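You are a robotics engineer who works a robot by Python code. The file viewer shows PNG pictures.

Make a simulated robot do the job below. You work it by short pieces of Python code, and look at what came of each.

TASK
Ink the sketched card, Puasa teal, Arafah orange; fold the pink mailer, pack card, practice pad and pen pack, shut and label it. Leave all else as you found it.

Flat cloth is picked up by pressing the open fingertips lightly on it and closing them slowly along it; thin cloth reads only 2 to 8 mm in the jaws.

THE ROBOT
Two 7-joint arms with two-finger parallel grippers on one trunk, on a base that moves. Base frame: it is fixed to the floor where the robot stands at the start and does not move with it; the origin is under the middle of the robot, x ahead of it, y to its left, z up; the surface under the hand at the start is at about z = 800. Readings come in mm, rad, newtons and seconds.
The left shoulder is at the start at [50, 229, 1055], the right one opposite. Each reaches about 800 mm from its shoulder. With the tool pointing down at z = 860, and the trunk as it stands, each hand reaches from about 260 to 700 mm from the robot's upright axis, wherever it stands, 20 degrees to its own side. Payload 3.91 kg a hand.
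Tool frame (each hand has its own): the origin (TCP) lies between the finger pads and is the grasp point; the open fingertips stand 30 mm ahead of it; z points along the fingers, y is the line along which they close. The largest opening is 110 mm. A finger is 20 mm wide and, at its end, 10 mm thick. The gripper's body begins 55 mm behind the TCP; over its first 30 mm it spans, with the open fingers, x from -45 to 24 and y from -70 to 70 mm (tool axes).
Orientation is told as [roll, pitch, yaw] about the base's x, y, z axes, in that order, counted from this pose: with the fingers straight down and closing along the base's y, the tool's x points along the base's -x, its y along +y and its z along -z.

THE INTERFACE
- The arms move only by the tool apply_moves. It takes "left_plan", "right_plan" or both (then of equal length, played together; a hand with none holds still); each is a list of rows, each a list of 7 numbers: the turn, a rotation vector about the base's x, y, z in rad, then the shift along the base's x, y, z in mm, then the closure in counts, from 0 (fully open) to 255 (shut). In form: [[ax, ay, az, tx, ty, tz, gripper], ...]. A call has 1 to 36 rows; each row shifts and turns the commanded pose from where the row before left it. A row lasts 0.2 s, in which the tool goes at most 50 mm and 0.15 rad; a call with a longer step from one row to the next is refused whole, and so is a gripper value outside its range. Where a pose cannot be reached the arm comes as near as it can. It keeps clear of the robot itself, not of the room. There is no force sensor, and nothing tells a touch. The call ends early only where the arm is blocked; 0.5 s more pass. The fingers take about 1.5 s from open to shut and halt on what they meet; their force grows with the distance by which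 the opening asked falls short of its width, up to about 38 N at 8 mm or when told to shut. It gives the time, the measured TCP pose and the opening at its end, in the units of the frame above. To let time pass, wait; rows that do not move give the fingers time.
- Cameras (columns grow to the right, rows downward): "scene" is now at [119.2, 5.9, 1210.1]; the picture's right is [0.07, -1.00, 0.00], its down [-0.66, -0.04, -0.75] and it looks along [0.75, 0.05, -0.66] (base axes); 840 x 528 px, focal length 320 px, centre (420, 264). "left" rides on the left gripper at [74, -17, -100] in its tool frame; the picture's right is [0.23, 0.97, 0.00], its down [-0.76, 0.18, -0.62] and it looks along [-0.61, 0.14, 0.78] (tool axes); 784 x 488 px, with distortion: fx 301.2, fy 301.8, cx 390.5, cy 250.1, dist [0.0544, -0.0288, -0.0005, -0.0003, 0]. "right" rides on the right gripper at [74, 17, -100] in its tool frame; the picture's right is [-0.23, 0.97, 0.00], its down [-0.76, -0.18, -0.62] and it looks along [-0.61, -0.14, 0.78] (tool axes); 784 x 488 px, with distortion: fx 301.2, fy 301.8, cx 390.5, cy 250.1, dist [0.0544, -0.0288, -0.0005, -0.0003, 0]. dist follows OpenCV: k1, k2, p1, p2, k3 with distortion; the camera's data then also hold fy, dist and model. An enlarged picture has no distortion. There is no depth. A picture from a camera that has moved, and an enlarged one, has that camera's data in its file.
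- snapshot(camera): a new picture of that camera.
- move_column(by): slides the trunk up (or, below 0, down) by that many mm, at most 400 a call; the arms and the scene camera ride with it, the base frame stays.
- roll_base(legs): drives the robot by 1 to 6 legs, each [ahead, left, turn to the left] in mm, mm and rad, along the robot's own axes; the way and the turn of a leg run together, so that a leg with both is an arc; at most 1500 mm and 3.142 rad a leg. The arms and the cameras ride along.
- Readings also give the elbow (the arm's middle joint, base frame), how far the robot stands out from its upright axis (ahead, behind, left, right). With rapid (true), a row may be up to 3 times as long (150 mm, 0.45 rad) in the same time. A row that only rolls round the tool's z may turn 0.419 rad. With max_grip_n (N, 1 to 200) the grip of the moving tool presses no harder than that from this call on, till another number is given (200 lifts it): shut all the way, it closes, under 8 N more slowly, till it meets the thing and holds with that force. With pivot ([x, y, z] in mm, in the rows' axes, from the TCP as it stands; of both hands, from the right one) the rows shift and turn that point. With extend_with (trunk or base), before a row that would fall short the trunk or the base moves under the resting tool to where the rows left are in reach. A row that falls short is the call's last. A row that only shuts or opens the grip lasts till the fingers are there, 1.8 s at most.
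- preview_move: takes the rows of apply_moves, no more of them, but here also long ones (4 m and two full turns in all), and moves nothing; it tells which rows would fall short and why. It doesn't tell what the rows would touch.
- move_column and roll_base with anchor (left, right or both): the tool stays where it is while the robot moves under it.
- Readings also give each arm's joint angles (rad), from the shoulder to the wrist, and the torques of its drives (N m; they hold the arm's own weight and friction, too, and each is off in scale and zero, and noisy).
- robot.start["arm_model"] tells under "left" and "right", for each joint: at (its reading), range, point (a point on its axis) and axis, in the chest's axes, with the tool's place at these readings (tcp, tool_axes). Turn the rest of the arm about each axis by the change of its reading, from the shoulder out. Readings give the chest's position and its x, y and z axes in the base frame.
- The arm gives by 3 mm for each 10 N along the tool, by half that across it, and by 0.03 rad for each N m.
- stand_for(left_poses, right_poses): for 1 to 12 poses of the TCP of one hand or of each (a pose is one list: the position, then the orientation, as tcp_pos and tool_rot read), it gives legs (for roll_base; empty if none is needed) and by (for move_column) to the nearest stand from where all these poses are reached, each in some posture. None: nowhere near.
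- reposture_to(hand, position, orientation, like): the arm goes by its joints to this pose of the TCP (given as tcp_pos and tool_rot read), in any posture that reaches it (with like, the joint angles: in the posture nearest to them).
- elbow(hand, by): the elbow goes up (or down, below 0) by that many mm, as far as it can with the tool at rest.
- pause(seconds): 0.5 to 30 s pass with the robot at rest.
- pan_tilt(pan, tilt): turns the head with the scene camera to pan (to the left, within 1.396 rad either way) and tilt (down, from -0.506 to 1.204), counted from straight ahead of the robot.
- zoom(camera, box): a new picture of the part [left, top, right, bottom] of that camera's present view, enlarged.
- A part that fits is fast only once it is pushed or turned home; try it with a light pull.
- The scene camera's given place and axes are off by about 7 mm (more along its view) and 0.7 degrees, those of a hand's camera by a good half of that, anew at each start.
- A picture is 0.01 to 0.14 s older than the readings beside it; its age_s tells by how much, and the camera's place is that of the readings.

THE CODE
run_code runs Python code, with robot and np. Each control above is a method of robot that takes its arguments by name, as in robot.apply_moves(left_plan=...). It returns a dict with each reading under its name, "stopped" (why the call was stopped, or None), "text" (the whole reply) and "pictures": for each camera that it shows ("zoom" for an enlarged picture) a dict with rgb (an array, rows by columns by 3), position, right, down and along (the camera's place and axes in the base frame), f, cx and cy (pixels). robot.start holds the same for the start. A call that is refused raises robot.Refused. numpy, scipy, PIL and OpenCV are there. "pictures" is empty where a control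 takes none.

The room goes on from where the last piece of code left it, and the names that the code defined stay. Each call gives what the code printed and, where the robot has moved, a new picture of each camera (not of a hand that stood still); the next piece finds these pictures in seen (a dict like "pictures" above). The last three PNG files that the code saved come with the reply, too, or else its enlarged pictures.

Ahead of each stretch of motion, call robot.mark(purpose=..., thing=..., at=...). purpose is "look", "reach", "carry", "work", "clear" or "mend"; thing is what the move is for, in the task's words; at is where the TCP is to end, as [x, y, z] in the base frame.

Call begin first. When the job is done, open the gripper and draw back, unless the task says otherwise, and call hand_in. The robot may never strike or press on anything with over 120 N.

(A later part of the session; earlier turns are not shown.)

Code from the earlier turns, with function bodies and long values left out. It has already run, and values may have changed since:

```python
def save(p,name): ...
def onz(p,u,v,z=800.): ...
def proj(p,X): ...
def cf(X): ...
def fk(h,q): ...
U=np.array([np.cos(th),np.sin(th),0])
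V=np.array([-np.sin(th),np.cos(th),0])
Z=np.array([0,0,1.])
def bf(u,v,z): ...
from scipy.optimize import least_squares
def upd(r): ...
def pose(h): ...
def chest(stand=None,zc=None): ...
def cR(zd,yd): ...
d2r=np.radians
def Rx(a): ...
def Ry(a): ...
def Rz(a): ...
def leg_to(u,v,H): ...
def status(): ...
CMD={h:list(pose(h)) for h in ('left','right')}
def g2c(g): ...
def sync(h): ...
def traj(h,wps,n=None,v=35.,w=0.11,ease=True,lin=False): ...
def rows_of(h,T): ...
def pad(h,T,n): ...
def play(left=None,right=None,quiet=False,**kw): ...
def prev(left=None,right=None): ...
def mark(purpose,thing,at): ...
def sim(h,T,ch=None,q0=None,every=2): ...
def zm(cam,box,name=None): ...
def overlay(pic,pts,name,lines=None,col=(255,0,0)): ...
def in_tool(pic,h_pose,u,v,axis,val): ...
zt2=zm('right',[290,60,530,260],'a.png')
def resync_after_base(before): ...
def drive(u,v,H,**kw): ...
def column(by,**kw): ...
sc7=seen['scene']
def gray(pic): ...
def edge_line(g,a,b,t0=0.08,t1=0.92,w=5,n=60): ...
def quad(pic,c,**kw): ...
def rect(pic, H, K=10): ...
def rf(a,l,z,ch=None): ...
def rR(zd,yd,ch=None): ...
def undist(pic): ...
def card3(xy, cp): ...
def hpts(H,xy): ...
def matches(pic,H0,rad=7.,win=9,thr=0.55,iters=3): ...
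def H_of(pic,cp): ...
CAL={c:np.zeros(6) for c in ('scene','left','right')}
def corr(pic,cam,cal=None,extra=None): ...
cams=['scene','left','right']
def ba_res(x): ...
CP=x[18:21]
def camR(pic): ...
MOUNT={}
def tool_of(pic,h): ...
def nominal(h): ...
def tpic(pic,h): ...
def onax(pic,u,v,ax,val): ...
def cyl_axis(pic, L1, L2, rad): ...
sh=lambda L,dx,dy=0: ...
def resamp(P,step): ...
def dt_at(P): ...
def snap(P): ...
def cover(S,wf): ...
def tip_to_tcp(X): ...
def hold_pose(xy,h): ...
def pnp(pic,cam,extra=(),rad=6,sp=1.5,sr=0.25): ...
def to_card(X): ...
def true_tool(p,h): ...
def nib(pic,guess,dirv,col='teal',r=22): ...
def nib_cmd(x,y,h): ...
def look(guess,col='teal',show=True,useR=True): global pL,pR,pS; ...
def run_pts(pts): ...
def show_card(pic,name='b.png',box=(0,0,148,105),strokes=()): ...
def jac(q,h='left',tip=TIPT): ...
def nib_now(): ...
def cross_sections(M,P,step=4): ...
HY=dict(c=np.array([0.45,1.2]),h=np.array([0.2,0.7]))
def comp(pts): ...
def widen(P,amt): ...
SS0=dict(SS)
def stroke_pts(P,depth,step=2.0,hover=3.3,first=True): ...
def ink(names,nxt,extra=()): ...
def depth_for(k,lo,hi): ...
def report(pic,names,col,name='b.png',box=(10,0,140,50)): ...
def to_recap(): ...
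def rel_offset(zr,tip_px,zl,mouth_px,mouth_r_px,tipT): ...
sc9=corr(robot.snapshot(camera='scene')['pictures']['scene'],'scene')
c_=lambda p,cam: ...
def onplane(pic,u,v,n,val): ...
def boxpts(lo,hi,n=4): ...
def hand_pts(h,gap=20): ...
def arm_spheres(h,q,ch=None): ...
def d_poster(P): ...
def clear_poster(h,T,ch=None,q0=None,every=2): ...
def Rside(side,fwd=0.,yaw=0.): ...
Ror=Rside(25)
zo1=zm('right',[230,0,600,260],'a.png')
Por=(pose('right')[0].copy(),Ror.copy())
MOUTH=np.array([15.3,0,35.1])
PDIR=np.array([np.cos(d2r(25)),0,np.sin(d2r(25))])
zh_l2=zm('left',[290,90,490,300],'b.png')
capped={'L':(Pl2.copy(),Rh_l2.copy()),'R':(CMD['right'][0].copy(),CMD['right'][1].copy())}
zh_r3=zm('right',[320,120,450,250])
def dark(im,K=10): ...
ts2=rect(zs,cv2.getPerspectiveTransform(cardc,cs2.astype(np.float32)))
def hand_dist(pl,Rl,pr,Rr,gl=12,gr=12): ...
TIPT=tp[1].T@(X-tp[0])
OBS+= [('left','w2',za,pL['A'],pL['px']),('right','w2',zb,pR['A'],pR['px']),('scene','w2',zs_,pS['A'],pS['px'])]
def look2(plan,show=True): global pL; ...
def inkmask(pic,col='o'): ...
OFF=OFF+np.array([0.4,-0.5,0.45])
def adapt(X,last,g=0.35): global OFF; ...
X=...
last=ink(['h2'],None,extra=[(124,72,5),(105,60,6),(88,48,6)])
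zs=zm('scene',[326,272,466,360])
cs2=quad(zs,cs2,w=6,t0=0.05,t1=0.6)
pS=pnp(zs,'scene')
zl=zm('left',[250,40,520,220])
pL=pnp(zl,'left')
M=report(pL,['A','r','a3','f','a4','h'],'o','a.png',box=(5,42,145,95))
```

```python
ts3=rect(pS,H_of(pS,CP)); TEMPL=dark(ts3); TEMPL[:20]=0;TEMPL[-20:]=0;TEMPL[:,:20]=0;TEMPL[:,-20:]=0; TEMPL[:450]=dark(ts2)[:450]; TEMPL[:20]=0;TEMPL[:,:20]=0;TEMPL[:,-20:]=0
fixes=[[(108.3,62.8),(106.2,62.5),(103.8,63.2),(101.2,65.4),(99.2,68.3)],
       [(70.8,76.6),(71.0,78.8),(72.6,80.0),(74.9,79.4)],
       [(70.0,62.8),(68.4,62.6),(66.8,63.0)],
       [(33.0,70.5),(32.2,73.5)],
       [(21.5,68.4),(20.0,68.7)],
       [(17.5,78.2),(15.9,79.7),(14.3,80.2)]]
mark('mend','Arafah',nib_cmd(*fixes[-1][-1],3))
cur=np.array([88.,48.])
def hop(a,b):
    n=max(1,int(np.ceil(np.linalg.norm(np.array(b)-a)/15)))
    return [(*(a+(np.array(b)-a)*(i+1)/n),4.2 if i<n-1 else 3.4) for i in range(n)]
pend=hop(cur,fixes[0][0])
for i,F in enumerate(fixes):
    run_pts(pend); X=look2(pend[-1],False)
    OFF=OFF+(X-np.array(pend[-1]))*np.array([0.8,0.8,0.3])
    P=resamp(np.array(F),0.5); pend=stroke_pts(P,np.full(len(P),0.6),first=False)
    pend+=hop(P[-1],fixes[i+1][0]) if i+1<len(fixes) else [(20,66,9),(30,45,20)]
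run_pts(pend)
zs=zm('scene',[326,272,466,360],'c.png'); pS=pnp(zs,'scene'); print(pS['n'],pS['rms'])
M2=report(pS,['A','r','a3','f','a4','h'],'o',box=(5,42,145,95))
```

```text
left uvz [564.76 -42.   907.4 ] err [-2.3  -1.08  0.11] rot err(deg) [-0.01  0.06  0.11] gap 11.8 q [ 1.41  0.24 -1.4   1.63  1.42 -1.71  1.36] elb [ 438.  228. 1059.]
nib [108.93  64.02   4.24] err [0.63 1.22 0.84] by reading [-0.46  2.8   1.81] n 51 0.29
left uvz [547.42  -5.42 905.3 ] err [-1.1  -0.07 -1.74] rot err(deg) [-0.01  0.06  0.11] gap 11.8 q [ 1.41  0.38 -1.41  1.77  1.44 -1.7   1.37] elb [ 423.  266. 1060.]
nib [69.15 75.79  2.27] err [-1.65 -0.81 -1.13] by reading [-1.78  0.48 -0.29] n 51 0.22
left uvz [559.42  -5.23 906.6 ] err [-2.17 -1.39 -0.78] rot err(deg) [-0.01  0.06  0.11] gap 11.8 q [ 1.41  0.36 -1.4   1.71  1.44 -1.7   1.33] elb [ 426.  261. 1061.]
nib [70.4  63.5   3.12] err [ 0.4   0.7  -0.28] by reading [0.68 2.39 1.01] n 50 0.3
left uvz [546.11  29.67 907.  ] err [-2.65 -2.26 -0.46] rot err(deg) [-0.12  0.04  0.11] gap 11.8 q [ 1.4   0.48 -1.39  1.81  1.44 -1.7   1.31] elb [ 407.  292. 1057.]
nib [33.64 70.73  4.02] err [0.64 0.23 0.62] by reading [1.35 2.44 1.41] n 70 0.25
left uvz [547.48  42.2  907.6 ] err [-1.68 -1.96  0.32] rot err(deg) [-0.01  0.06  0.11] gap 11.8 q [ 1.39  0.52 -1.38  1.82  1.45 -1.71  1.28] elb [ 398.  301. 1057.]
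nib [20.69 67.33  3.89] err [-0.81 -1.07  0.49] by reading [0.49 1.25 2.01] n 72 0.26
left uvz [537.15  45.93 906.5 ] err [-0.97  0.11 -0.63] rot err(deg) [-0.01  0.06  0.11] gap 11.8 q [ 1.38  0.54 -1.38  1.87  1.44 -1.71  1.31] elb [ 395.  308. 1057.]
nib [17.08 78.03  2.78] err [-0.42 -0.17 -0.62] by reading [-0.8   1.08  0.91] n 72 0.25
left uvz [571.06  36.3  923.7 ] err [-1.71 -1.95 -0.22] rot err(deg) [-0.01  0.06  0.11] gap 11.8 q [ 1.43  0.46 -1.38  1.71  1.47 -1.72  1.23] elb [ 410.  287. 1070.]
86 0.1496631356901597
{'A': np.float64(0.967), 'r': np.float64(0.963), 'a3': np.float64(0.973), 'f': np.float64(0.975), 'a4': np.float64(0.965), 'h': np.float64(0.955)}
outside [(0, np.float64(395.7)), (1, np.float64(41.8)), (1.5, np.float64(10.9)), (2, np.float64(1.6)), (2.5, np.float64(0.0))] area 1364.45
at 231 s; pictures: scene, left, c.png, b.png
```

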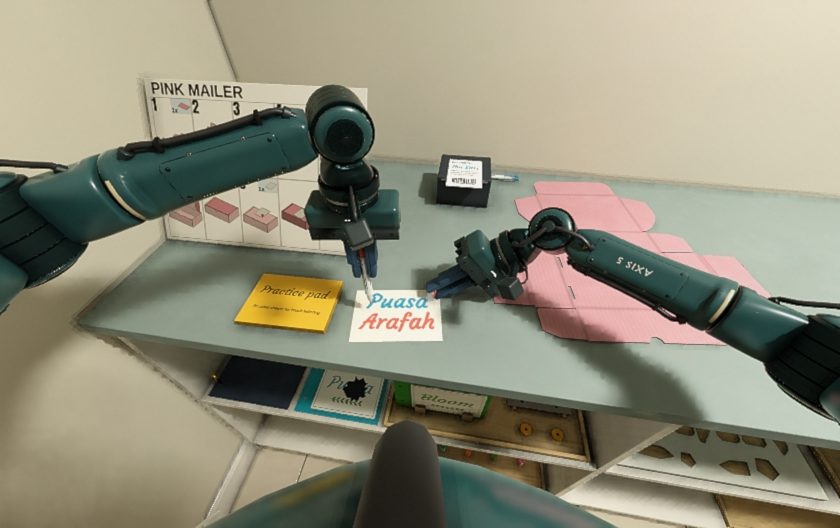

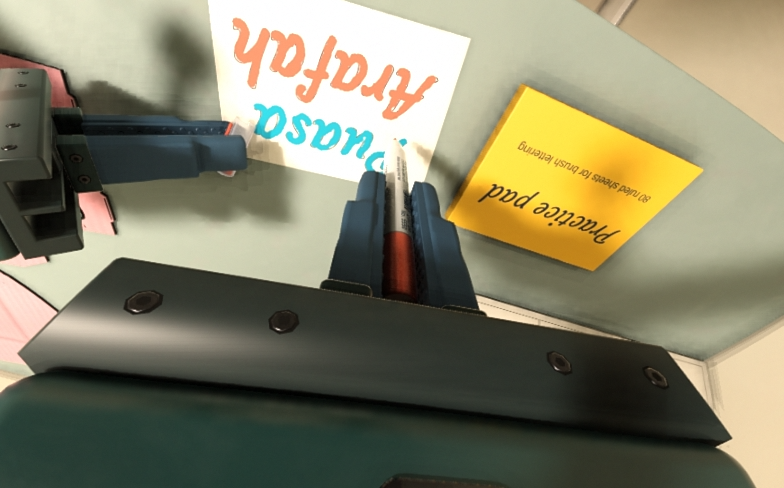

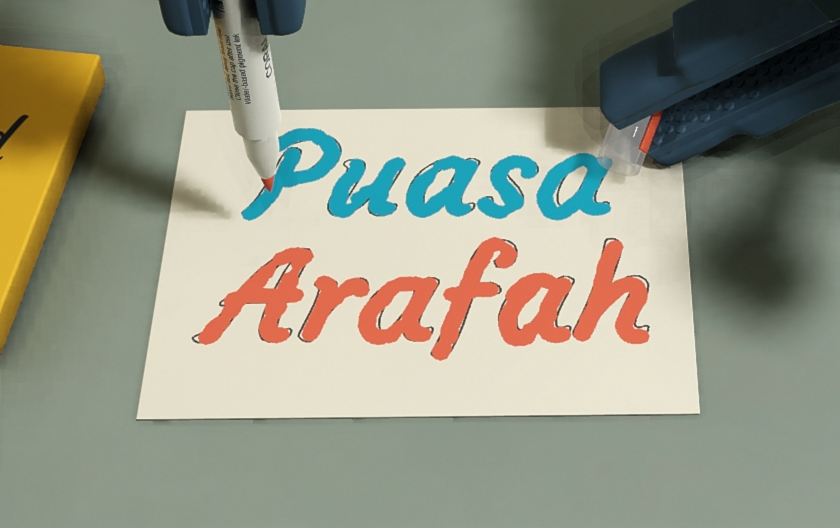

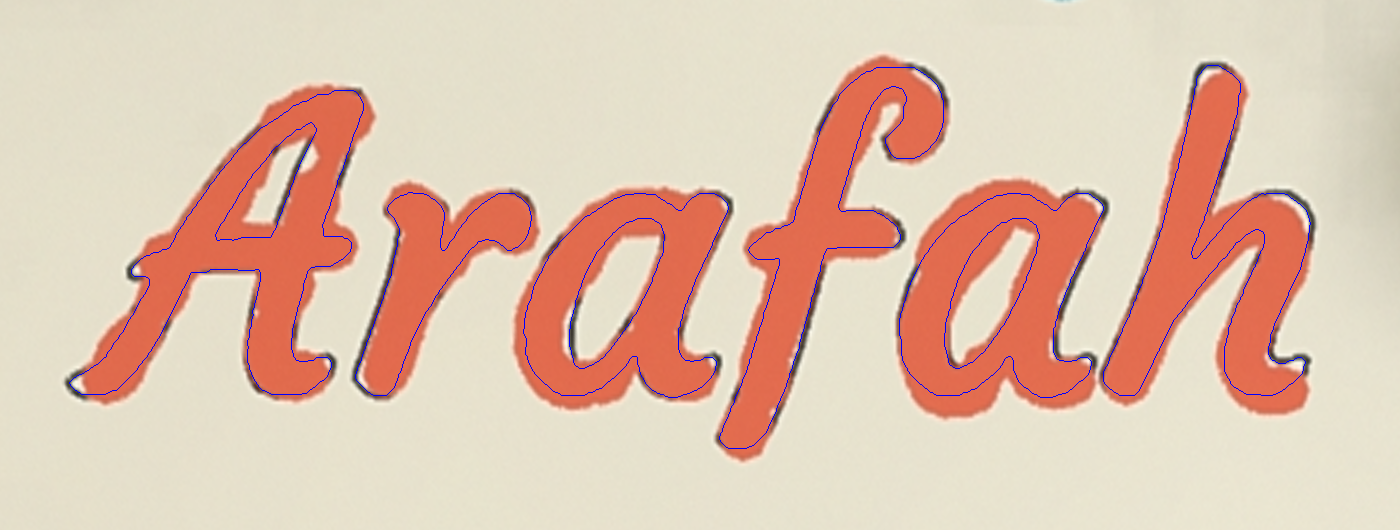

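```python
def to_recap():
    Pl2,Rl2=capped['L']; ax=Rl2[:,2]
    pr=CMD['right'][0]
    TR=[(pr+Z*d,CMD['right'][1],255.) for d in (5,15)]; sv=CMD['right']; CMD['right']=[TR[-1][0],TR[-1][1]]
    TR+=traj('right',[(*capped['R'],None)],n=14); CMD['right']=sv
    TL=traj('left',[(Pl2-ax*68,Rl2,None),(Pl2-ax*43,Rl2,None)],n=16,w=0.07)
    for (p,R,g),(q,S,gl) in zip(TR,TL): print(np.linalg.norm(q+S@TIPT-p-R@MOUTH).round(),end=' ')
    return TL,TR
TL,TR=to_recap(); prev(left=TL,right=TR)
mark('carry','orange pen to its cap',TL[-1][0]); r=play(left=TL,right=TR)
zh_s5=zm('scene',[400,215,540,303],'a.png'); zh_l5=zm('left',[330,100,470,190],'b.png'); zh_r5=zm('right',[320,120,450,250],'c.png')
```

```text
99.0 95.0 94.0 93.0 90.0 87.0 84.0 79.0 74.0 69.0 63.0 57.0 50.0 44.0 31.0 14.0 every row is in reach
left uvz [565.92 -21.9  994.1 ] err [-0.66 -0.56 -0.83] rot err(deg) [-0.02  0.05 -0.06] gap 11.8 q [ 1.23  0.59 -1.04  1.86  1.66 -1.31  1.17] elb [ 373.  322. 1028.]
right uvz [ 582.58 -133.61  901.8 ] err [ 0.25  1.08 -0.76] rot err(deg) [0.28 0.04 0.1 ] gap 11.5 q [ 0.82  0.93 -1.08  1.77 -0.76  0.84 -1.4 ] elb [ 410. -536.  979.]
at 235 s; pictures: scene, right, left, a.png, b.png, c.png
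```

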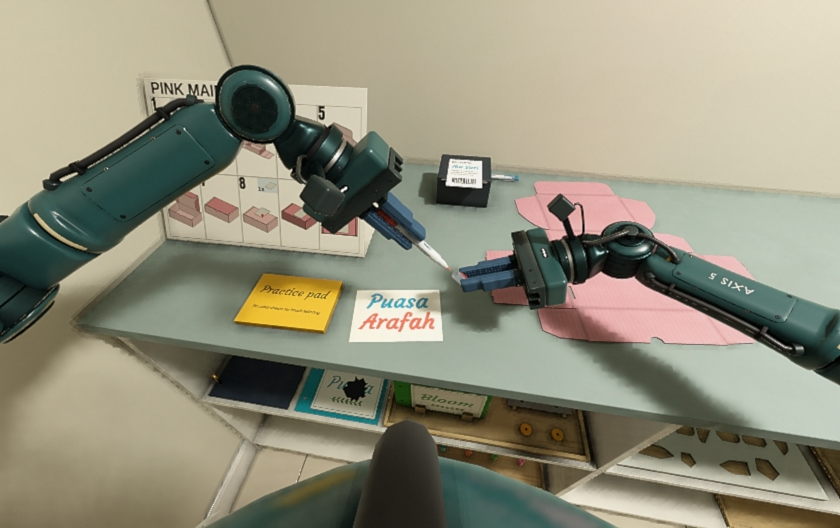

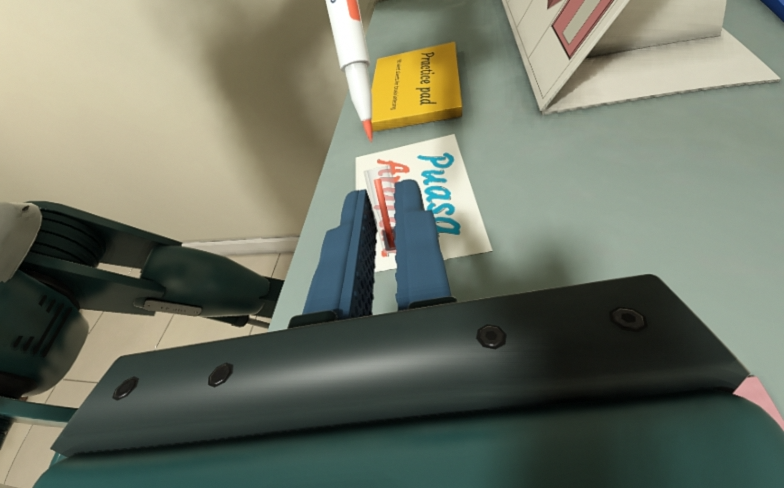

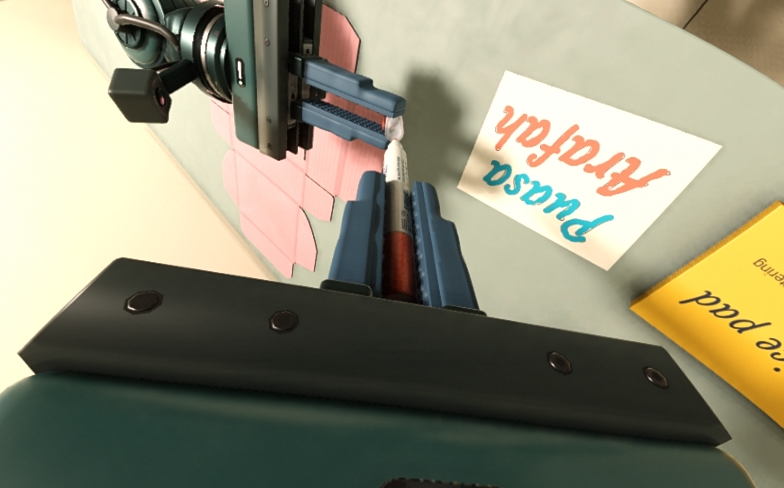

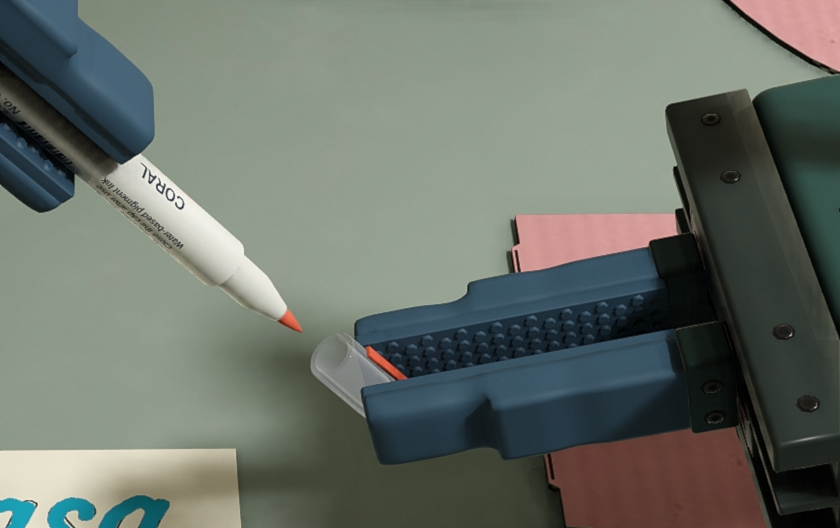

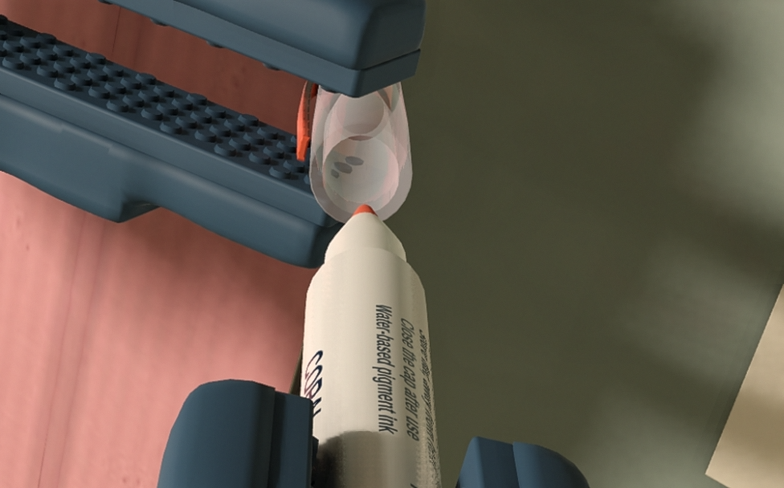

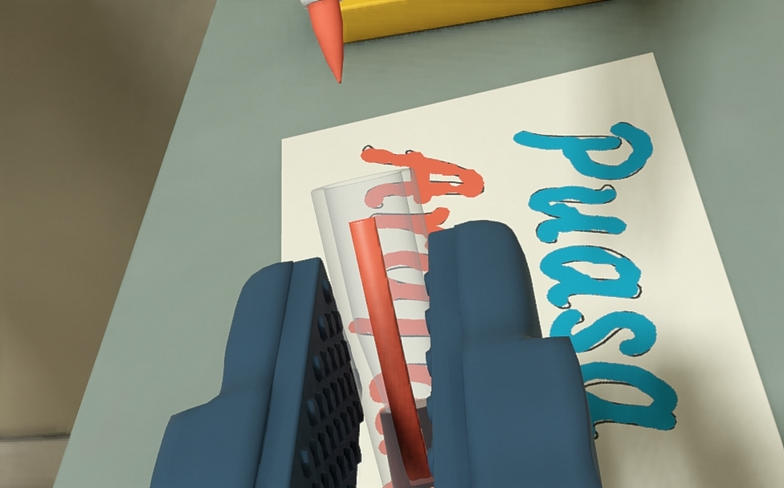

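```python
Pl2,Rl2=capped['L']; ax=Rl2[:,2]; lat=Rl2@np.array([-0.3,0,0])
T=[(Pl2+lat-ax*d,Rl2,255.) for d in (38,30,21,13,7,3,0,-2,-3.5)]
mark('work','orange pen cap',T[-1][0]); r=play(left=T)
zh_r6=zm('right',[320,120,450,250],'a.png')
T=[(Pl2+lat-ax*d,Rl2,255.) for d in (0,3)]
r=play(left=T); zh_r7=zm('right',[320,120,450,250],'b.png'); save(zh_r3,'c.png')
```

```text
left uvz [570.62 -50.44 959.6 ] err [-1.17  0.68  0.  ] rot err(deg) [-0.39 -0.18  0.23] gap 11.8 q [ 1.2   0.53 -1.11  1.83  1.57 -1.23  1.18] elb [ 382.  306. 1014.]
left uvz [568.35 -49.17 963.6 ] err [-2.75 -2.22 -0.94] rot err(deg) [-0.41 -0.07  0.17] gap 11.8 q [ 1.2   0.54 -1.11  1.84  1.58 -1.23  1.18] elb [ 383.  306. 1014.]
at 238 s; pictures: scene, left, a.png, b.png, c.png
```

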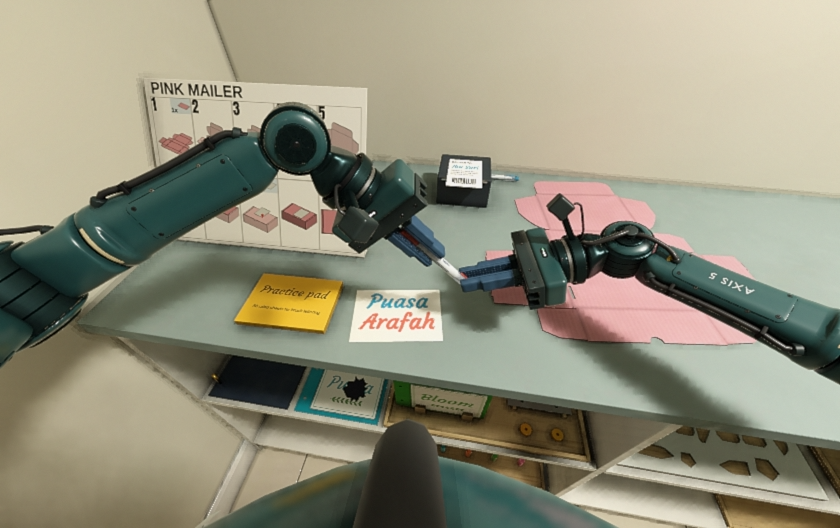

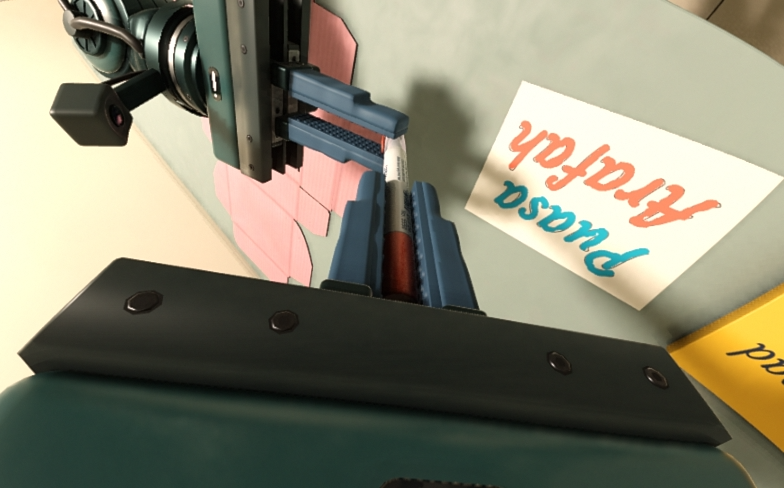

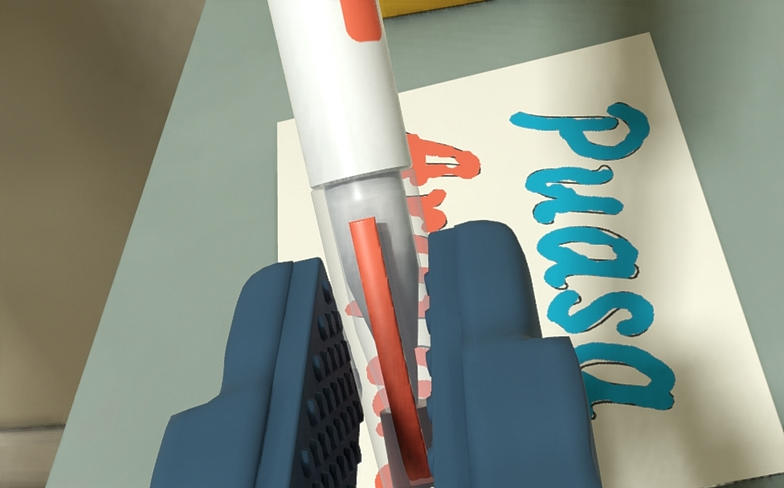

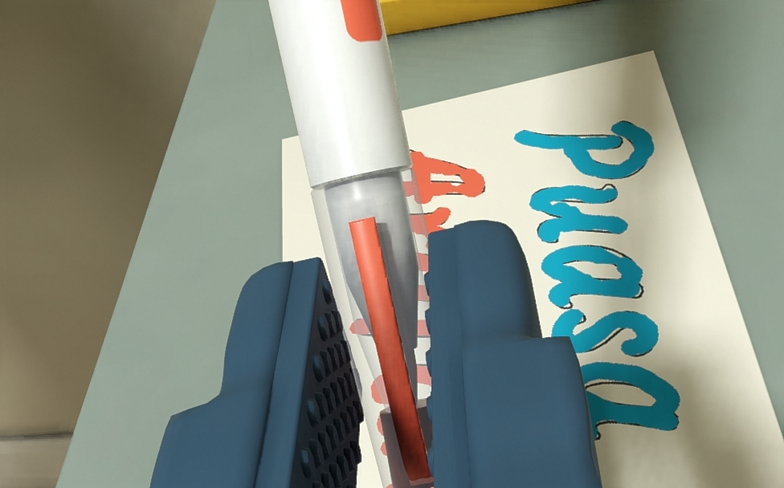

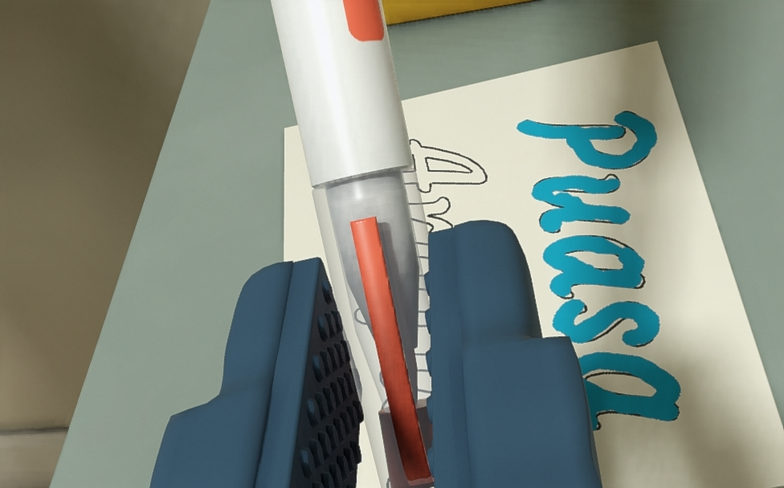

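```python
FING=[('right',tpic,zo1,(259,361),(398,330)),('right',tpic,zt2,(246,321),(395,288)),('left',tpic,zh_l2,(358,188),(471,213))]
def tpic_raw(pic,h):
    p=dict(pic); t,Rm=MOUNT[h]; p['position']=t.astype(float); p['right'],p['down'],p['along']=Rm.T; return p
def ba_res(x):
    cal={c:x[6*i:6*i+6] for i,c in enumerate(cams)}; cp=x[18:21]; r=[]
    for k,(cam,n,pic,A,px) in enumerate(OBS):
        ex_=x[21+6*k:27+6*k]; p=corr(pic,cam,cal[cam],ex_)
        r.append(((proj(p,card3(A[::3],cp))-px[::3])/0.3).ravel()*np.sqrt(20/len(A[::3])))
        r.append(ex_/np.r_[[0.8]*3,[d2r(0.12)]*3])
    for c in cams:
        s=(6,0.5) if c=='scene' else (3.5,0.3); r.append(cal[c]/np.r_[[s[0]]*3,[d2r(s[1])]*3])
    for cam,_,pic,a,b in FING:
        p=corr(tpic_raw(pic,cam),cam,cal[cam]); A=onax(p,*a,2,30);B=onax(p,*b,2,30); r.append([(A[1]+B[1])/2/0.25,((A[0]+B[0])/2-10)/1.0])
    return np.concatenate(r)
x0=np.r_[CAL['scene'],CAL['left'],CAL['right'],CP,np.zeros(6*len(OBS))]
s=least_squares(ba_res,x0,x_scale='jac',max_nfev=15); x=s.x; sd=np.sqrt(np.diag(np.linalg.inv(s.jac.T@s.jac)))
for i,c in enumerate(cams): print(c,'old',CAL[c][:3],np.degrees(CAL[c][3:]),'new',x[6*i:6*i+3],np.degrees(x[6*i+3:6*i+6]),'sd',sd[6*i:6*i+3]); CAL[c]=x[6*i:6*i+6]
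print(x[18:21]-CP,s.cost,len(OBS))
chB=chest((168,-85,80),1025)
q0=np.array([1.28,1.34,-1.57,1.01,-1.15,0.98,-0.84])
T=[(Por[0]-V*8-Ror[:,2]*d,Ror,200) for d in (100,50,0)]; print('pen'); clear_poster('right',T,chB,q0,1)
for sd_ in (45,52):
    Rp=Rside(sd_); pp=bf(975,205,800)-Rp@np.array([-10,0,30]); print('pack',sd_,cf(pp)); clear_poster('right',[(pp-V*60+Z*20,Rp,70),(pp,Rp,70),(pp+Z*25,Rp,128)],chB,q0,1)
print('left wall',cf(onz(corr(sc9,'scene',cal=np.zeros(6)),104,411)))
```

```text
scene old [ 3.36  1.58 11.81] [0.09 0.46 0.25] new [ 2.77  0.69 12.78] [0.09 0.49 0.28] sd [0.77 0.65 0.49]
left old [-2.61  1.75  5.39] [-0.36  0.   -0.39] new [-1.91  2.63  6.68] [-0.42 -0.03 -0.38] sd [0.3  0.48 0.42]
right old [ 1.16 -0.49  6.66] [ 0.15  0.03 -0.  ] new [ 2.84 -0.24  5.96] [ 0.13 -0.16  0.05] sd [0.24 0.42 0.43]
[1.16 0.73 0.  ] 109.31780233538385 19
pen
0 [910.  57. 923.] q [ 1.32  1.93 -1.22  1.27 -1.2   1.4  -0.82] e 0.0 arm 55.0 hand 55.0 elb [ 680. -212. 1054.] wr [ 910.  -23. 1095.]
1 [910.  78. 877.] q [ 1.31  1.89 -1.35  1.28 -1.17  1.26 -0.83] e 0.0 arm 29.0 hand 56.0 elb [ 685. -201. 1049.] wr [ 910.   -2. 1049.]
2 [910.  99. 832.] q [ 1.29  1.83 -1.47  1.26 -1.12  1.12 -0.85] e 0.0 arm 27.0 hand 68.0 elb [ 692. -185. 1044.] wr [ 910.   19. 1004.]
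pack 45 [975.   190.86 828.28]
0 [975. 131. 848.] q [ 1.38  1.65 -1.62  0.79 -0.63  1.1  -1.3 ] e 0.0 arm 101.0 hand 124.0 elb [ 707. -134. 1025.] wr [975.  -3. 983.]
1 [975. 191. 828.] q [ 1.35  1.47 -1.63  0.65 -0.59  1.06 -1.3 ] e 0.0 arm 56.0 hand 133.0 elb [ 713.  -81. 1013.] wr [975.  57. 963.]
2 [975. 191. 853.] q [ 1.43  1.5  -1.6   0.67 -0.71  1.1  -1.23] e 0.0 arm 56.0 hand 121.0 elb [ 713.  -87. 1018.] wr [975.  57. 988.]
pack 52 [975.   187.52 826.35]
0 [975. 128. 846.] q [ 1.43  1.67 -1.76  0.79 -0.4   1.06 -1.44] e 0.0 arm 117.0 hand 132.0 elb [ 706. -142. 1023.] wr [975. -22. 963.]
1 [975. 188. 826.] q [ 1.38  1.5  -1.78  0.67 -0.31  1.01 -1.46] e 0.0 arm 71.0 hand 138.0 elb [ 712.  -91. 1013.] wr [975.  38. 943.]
2 [975. 188. 851.] q [ 1.45  1.53 -1.73  0.7  -0.46  1.03 -1.37] e 0.0 arm 72.0 hand 126.0 elb [ 712.  -99. 1018.] wr [975.  38. 968.]
left wall [464.25 496.31 800.  ]
at 238 s; pictures: none, as the robot has not moved
```

```python
s7=corr(sc7,'scene'); print('wall foot',cf(onz(s7,215,527,0)),cf(onz(s7,246,455,0)),'counter end',cf(onz(s7,88,318)),cf(onz(s7,173,236)))
mark('clear','orange pen',Pl2)
r=play(left=[(Pl2+lat-ax*1,Rl2,255.),(Pl2+lat-ax*1,Rl2,g2c(40))],quiet=True)
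pr,Rr=CMD['right']; fw=-Rl2[:,0]
TR=traj('right',[(pr+fw*45,Rr,None),(bf(795,-105,950),Ror,None)],n=13)
for (p,R,g) in TR: print((Rl2.T@(p+R@(MOUTH+109*PDIR)-Pl2)).round(),end=' ')
clear_poster('right',TR,every=4); prev(right=TR)
clear_poster('right',TR[-1:],chest((168,-85,78),1105),np.array([1.5,2.3,-1.5,1.8,-1.2,1.3,-1]))
```

```text
wall foot [260.86 533.3    0.  ] [452.98 545.12   0.  ] counter end [469.49 503.91 800.  ] [679.03 510.09 800.  ]
[-12.  -1. -36.] [-38.  -1. -36.] [-62.   8. -34.] [-85.  18. -31.] [-108.   27.  -28.] [-130.   35.  -25.] [-150.   42.  -22.] [-170.   48.  -18.] [-187.   52.  -15.] [-203.   56.  -11.] [-217.   58.   -7.] [-229.   59.   -2.] [-234.   58.   -0.] 0 [ 596. -132.  903.] q [ 0.85  0.89 -1.08  1.71 -0.76  0.87 -1.4 ] e 0.0 arm 331.0 hand 227.0 elb [ 420. -531.  977.] wr [ 626. -313.  954.]
4 [ 685. -119.  907.] q [ 1.13  0.71 -1.21  1.38 -0.94  1.02 -1.21] e 0.0 arm 291.0 hand 182.0 elb [ 477. -478. 1008.] wr [ 706. -283. 1000.]
8 [ 755. -109.  924.] q [ 1.4   0.49 -1.37  1.03 -1.14  1.2  -1.05] e 0.0 arm 248.0 hand 169.0 elb [ 520. -410. 1063.] wr [ 764. -235. 1066.]
12 [ 795. -105.  950.] q [ 1.57  0.24 -1.49  0.67 -1.26  1.38 -1.01] e 0.0 arm 210.0 hand 129.0 elb [ 534. -334. 1109.] wr [ 795. -185. 1122.]
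every row is in reach
0 [ 795. -105.  950.] q [ 1.53  2.51 -1.52  1.82 -1.18  1.32 -0.94] e 0.0 arm 210.0 hand 129.0 elb [ 549. -358. 1116.] wr [ 795. -185. 1122.]
at 239 s; pictures: scene, left
```

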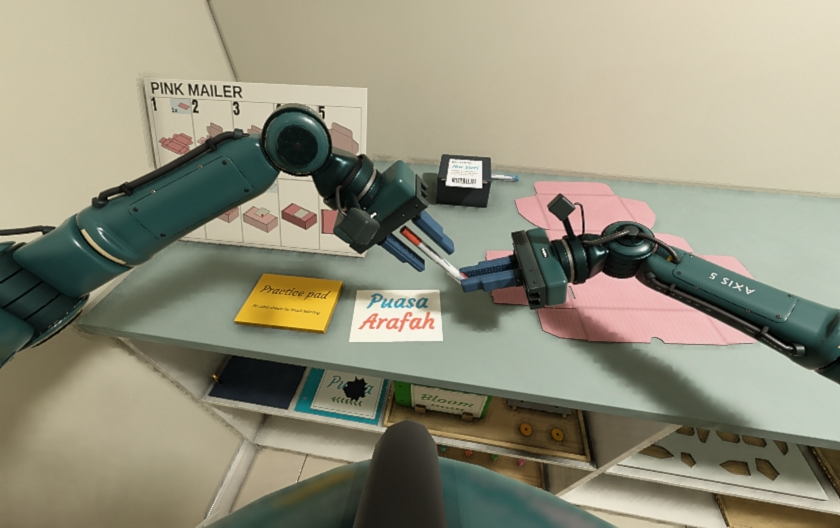

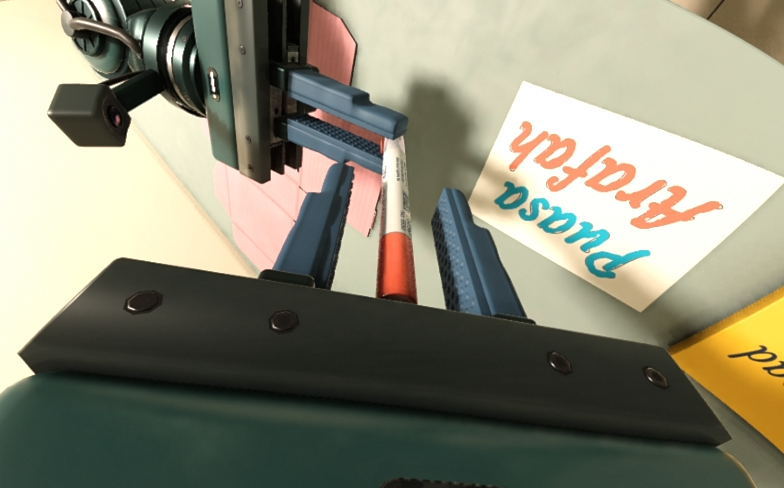

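```python
mark('carry','orange pen',TR[-1][0]); r=play(right=TR)
drive(168,-78,75,anchor='right'); column(-75,anchor='right'); upd(robot.pan_tilt(pan=-1.05,tilt=0.5)); sync('right'); sync('left'); status()
```

```text
right uvz [ 796.19 -105.79  949.1 ] err [ 1.19 -0.79 -0.9 ] rot err(deg) [ 0.04 -0.05 -0.16] gap 11.5 q [ 1.57  0.25 -1.49  0.67 -1.27  1.38 -1.01] elb [ 535. -337. 1108.]
t 254.9 stop None stand [167.52 -78.12] 75.4 chest z 1033.8
left uvz [288.01 340.77 887.5 ] z [ 0.63 -0.16 -0.76] y [-0.73  0.19 -0.65] gap 39.9 q [ 1.19  0.54 -1.11  1.84  1.57 -1.23  1.18] elb [-116.98  311.61  936.8 ]
right uvz [ 795.28 -101.55  948.9 ] z [-0.    0.42 -0.91] y [1.   0.01 0.  ] gap 11.5 q [ 1.53  2.42 -1.29  1.79 -1.15  1.51 -0.84] elb [ 558.04 -354.96 1049.4 ]
at 255 s; pictures: scene, right, left
```

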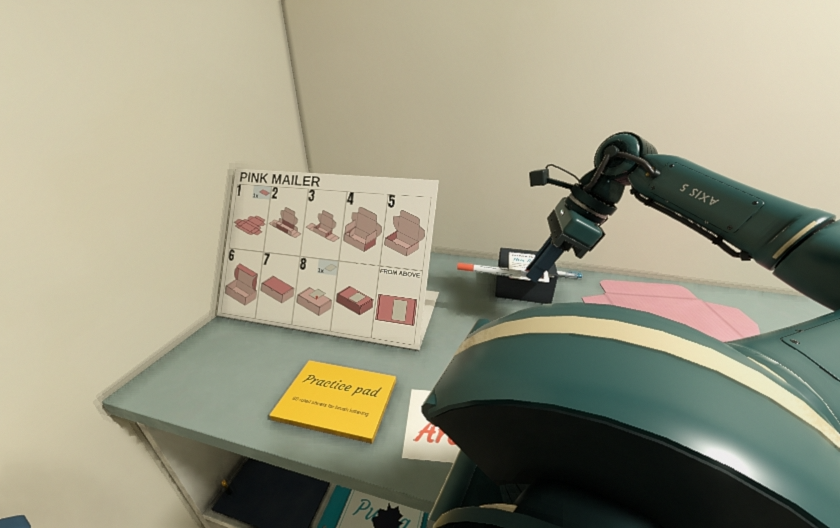

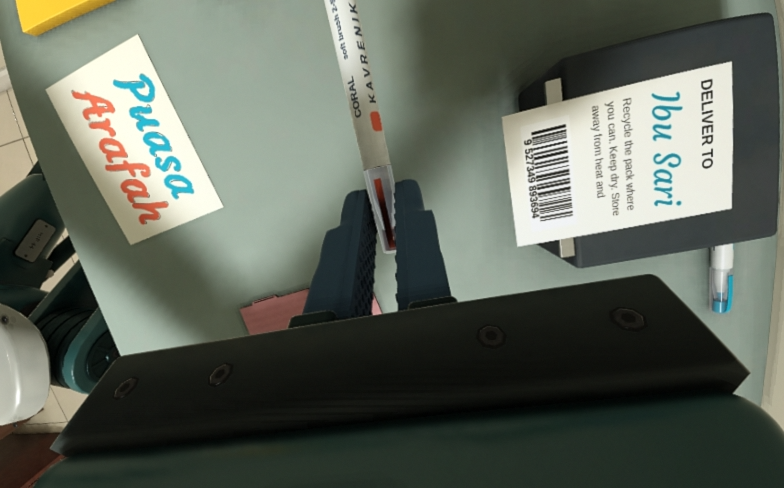

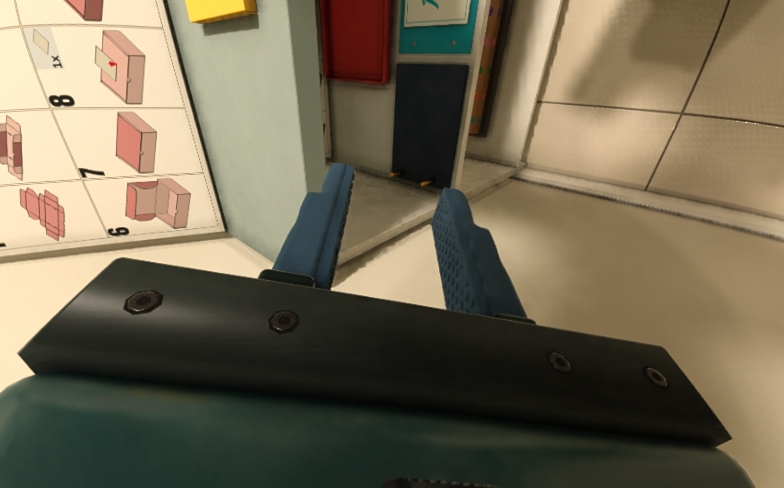

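```python
rc13=seen['right']; zlab=zm('right',[480,0,784,300]); sc13=seen['scene']
Pp=Por[0]-V*3+Z*1.0
T=traj('right',[(bf(893,-80,955),Ror,None),(Pp-Ror[:,2]*105,None,None),(Pp-Ror[:,2]*35,None,None),(Pp+Z*4-V*1.5,None,None)],v=32)+[(Pp,Ror,255.)]
clear_poster('right',T,every=3); print([int(d_poster([p+R@(MOUTH+110*PDIR)])[0]) for p,R,g in T]); prev(right=T)
mark('carry','orange pen',Pp); r=play(right=T); za=zm('right',[230,0,600,260],'a.png')
```

```text
0 [ 816. -102.  951.] q [ 1.51  2.36 -1.29  1.71 -1.16  1.53 -0.87] e 0.0 arm 205.0 hand 127.0 elb [ 577. -349. 1051.] wr [ 817. -183. 1123.]
3 [894. -75. 955.] q [ 1.45  2.11 -1.24  1.35 -1.19  1.56 -0.96] e 0.0 arm 180.0 hand 111.0 elb [ 637. -295. 1058.] wr [ 894. -155. 1127.]
6 [906.  25. 940.] q [ 1.41  1.89 -1.22  1.31 -1.25  1.47 -0.81] e 0.0 arm 87.0 hand 60.0 elb [ 677. -240. 1053.] wr [ 906.  -55. 1112.]
9 [910.  83. 881.] q [ 1.35  1.76 -1.35  1.27 -1.23  1.27 -0.78] e 0.0 arm 25.0 hand 52.0 elb [ 693. -205. 1047.] wr [ 910.    3. 1053.]
12 [910. 104. 833.] q [ 1.31  1.7  -1.46  1.25 -1.18  1.12 -0.8 ] e 0.0 arm 23.0 hand 67.0 elb [ 700. -188. 1042.] wr [ 910.   24. 1005.]
[69, 93, 111, 115, 116, 123, 130, 138, 147, 163, 178, 184, 186]
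every row is in reach
right uvz [909.79 105.68 831.8 ] err [-0.3   1.32 -1.1 ] rot err(deg) [0.32 0.1  0.09] gap 11.5 q [ 1.25  1.7  -1.41  1.23 -1.16  1.12 -0.83] elb [ 701. -186. 1041.]
at 258 s; pictures: scene, right, a.png
```

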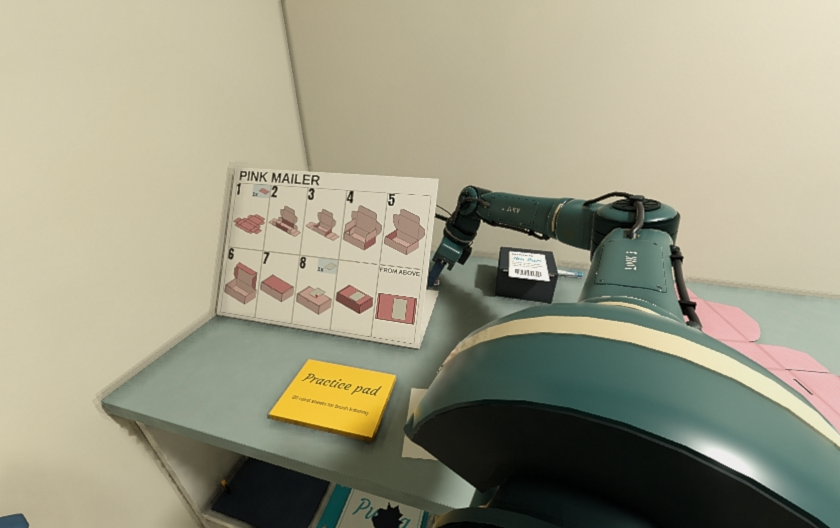

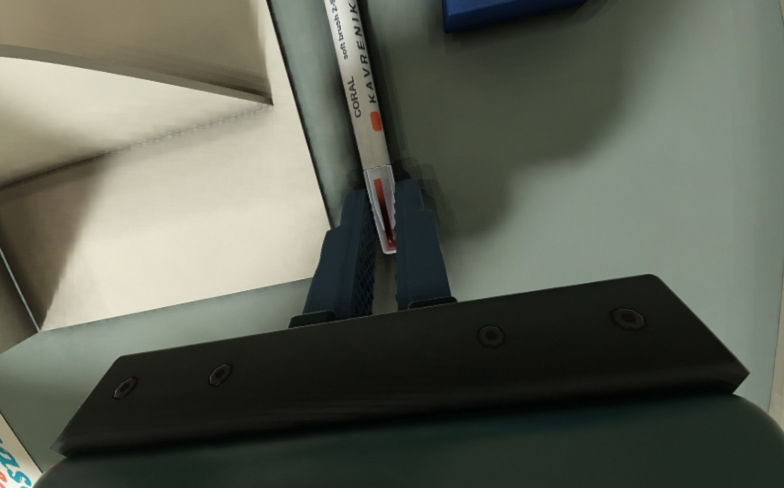

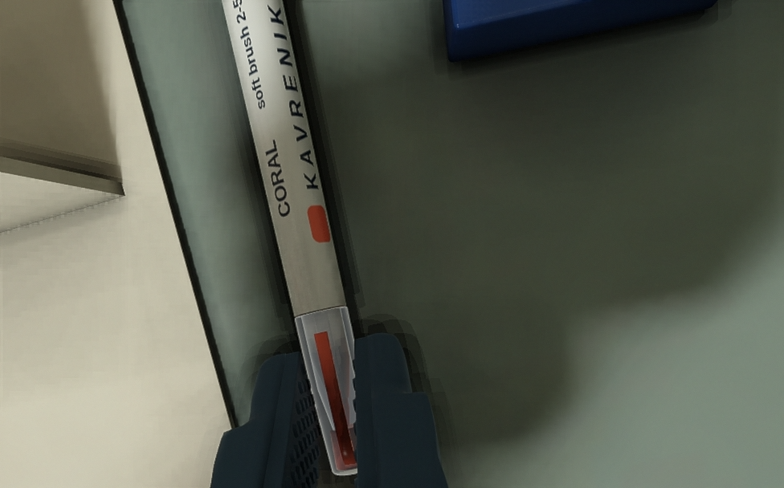

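```python
mark('clear','orange pen',Pp-Ror[:,2]*45); r=play(right=[(Pp,Ror,g2c(24))],quiet=True)
Rp=Rside(48); ppk=bf(975,205,800)-Rp@np.array([-10,0,30])
T=traj('right',[(Pp-Ror[:,2]*22,Ror,24),(Pp-Ror[:,2]*50+U*8,Rside(29),34),(bf(975,125,862),Rp,72)],v=28,w=0.08)
clear_poster('right',T,every=2); prev(right=T)
mark('reach','pen pack',ppk); r=play(right=T); za=zm('right',[230,0,600,260],'a.png')
```

```text
0 [910.  98. 846.] q [ 1.26  1.73 -1.37  1.26 -1.18  1.16 -0.8 ] e 0.0 arm 22.0 hand 62.0 elb [ 697. -192. 1043.] wr [ 910.   18. 1018.]
2 [925.  83. 878.] q [ 1.32  1.78 -1.37  1.2  -1.07  1.18 -0.92] e 0.0 arm 52.0 hand 73.0 elb [ 691. -206. 1046.] wr [ 925.  -18. 1039.]
4 [950.  96. 874.] q [ 1.35  1.72 -1.46  1.04 -0.85  1.11 -1.11] e 0.0 arm 83.0 hand 99.0 elb [ 697. -191. 1038.] wr [ 950.  -29. 1017.]
6 [975. 125. 862.] q [ 1.33  1.58 -1.52  0.8  -0.63  1.09 -1.3 ] e 0.0 arm 105.0 hand 121.0 elb [ 709. -150. 1027.] wr [975. -16. 989.]
every row is in reach
right uvz [974.91 126.01 860.9 ] err [-0.09  1.01 -1.1 ] rot err(deg) [0.13 0.   0.04] gap 72.3 q [ 1.31  1.58 -1.52  0.8  -0.6   1.09 -1.32] elb [ 709. -151. 1029.]
at 260 s; pictures: scene, right, a.png
```

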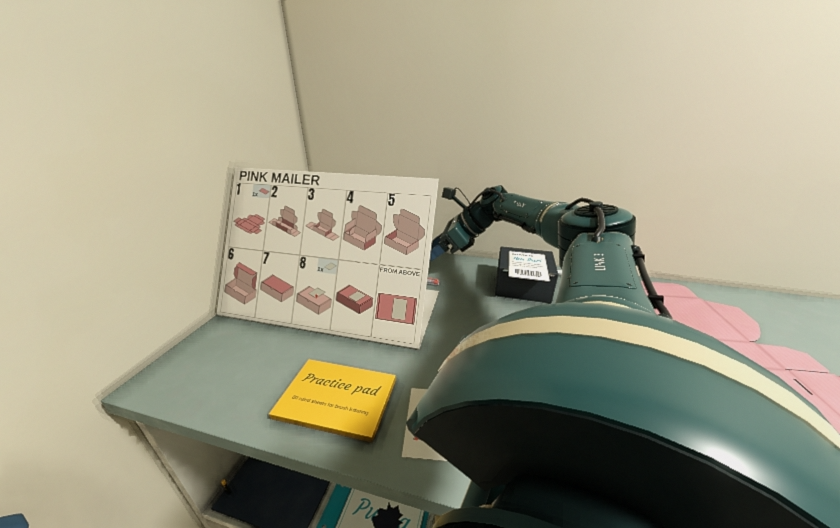

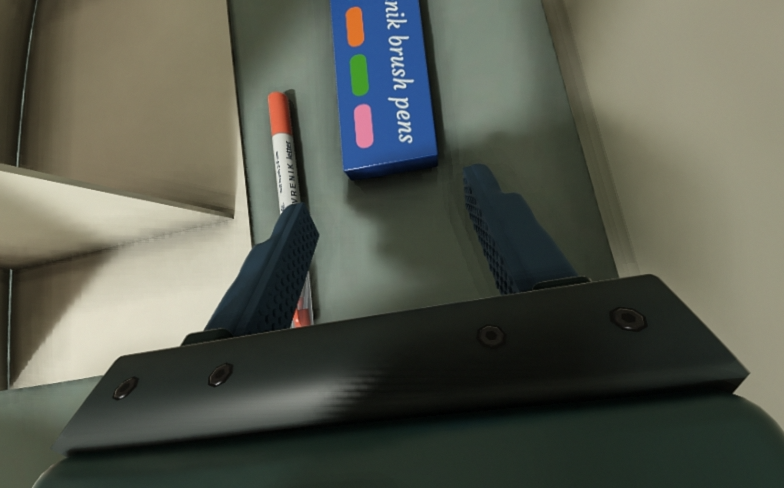

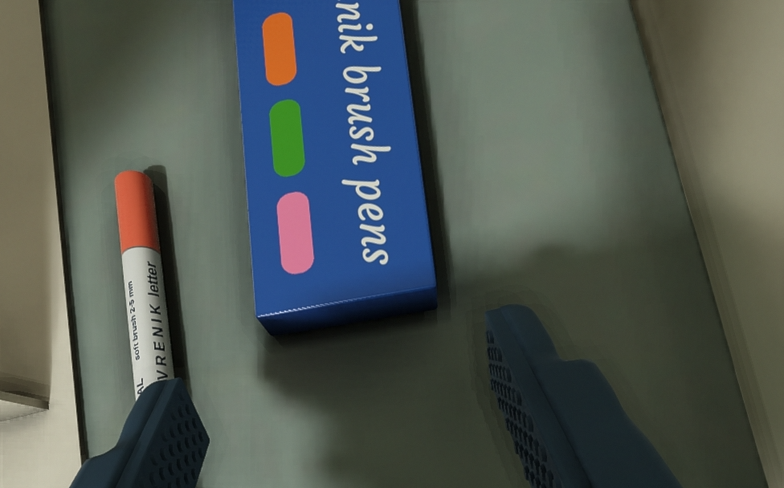

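```python
zc_=corr(za,'right'); rc14=seen['right']
bl=onz(zc_,269,336); br=onz(zc_,437,308); print(cf(bl),cf(br),np.linalg.norm(bl-br))
for z in (814,816,818,820): print(z,cf(onz(zc_,256,317,z)),cf(onz(zc_,436,287,z)),cf(onz(zc_,232,0,z)),cf(onz(zc_,399,0,z)))
print('pen',cf(onz(zc_,133,178,806.5)),cf(onz(zc_,155,380,806.5)))
print(cf(tool_of(za,'right')[0]-CMD['right'][0]))
```

```text
[950.1  181.72 800.  ] [1005.48  178.83  800.  ] 55.45878123428007
814 [950.41 182.25 814.  ] [1005.52  179.05  814.  ] [956.38 298.45 814.  ] [1011.18  279.02  814.  ]
816 [950.96 181.23 816.  ] [1005.39  178.07  816.  ] [956.86 296.   816.  ] [1010.98  276.81  816.  ]
818 [951.51 180.22 818.  ] [1005.27  177.09  818.  ] [957.34 293.55 818.  ] [1010.79  274.6   818.  ]
820 [952.07 179.2  820.  ] [1005.14  176.12  820.  ] [957.82 291.1  820.  ] [1010.59  272.39  820.  ]
pen [910.67 247.52 806.5 ] [911.84 172.18 806.5 ]
[ 1.13 -0.49 -1.67]
at 260 s; pictures: none, as the robot has not moved
```

```python
Rp=Rside(48,0,-3); ppk=bf(978+0.053*36+0.5,216,802.6)-Rp@np.array([-10,0,30])
T=traj('right',[(ppk-Rp[:,0]*0+Z*14-V*25,Rp,70),(ppk,Rp,68)],v=25)
clear_poster('right',T,every=2); prev(right=T)
r=play(right=T); za=zm('right',[230,0,600,260],'a.png')
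r=play(right=[(ppk,Rp,255.)],max_grip_n=25); zb=zm('right',[230,0,600,260],'b.png')
```

```text
0 [976. 135. 859.] q [ 1.32  1.55 -1.52  0.79 -0.63  1.07 -1.29] e 0.0 arm 101.0 hand 121.0 elb [ 710. -143. 1025.] wr [975.  -6. 987.]
2 [979. 173. 845.] q [ 1.32  1.45 -1.52  0.73 -0.64  1.   -1.24] e 0.0 arm 78.0 hand 127.0 elb [ 713. -114. 1017.] wr [972.  32. 972.]
4 [980. 200. 830.] q [ 1.29  1.36 -1.53  0.64 -0.62  0.99 -1.26] e 0.0 arm 58.0 hand 135.0 elb [ 714.  -86. 1008.] wr [972.  59. 957.]
every row is in reach
right uvz [978.41 199.4  828.7 ] err [-1.18 -1.02 -1.41] rot err(deg) [0.2  0.18 0.04] gap 68.7 q [ 1.36  1.36 -1.66  0.63 -0.53  0.98 -1.29] elb [ 712.  -81. 1012.]
right uvz [980.26 199.69 828.9 ] err [ 0.67 -0.73 -1.21] rot err(deg) [ 0.31  0.1  -0.04] gap 53.5 q [ 1.36  1.36 -1.66  0.63 -0.54  0.98 -1.29] elb [ 712.  -81. 1012.]
at 263 s; pictures: scene, right, a.png, b.png
```

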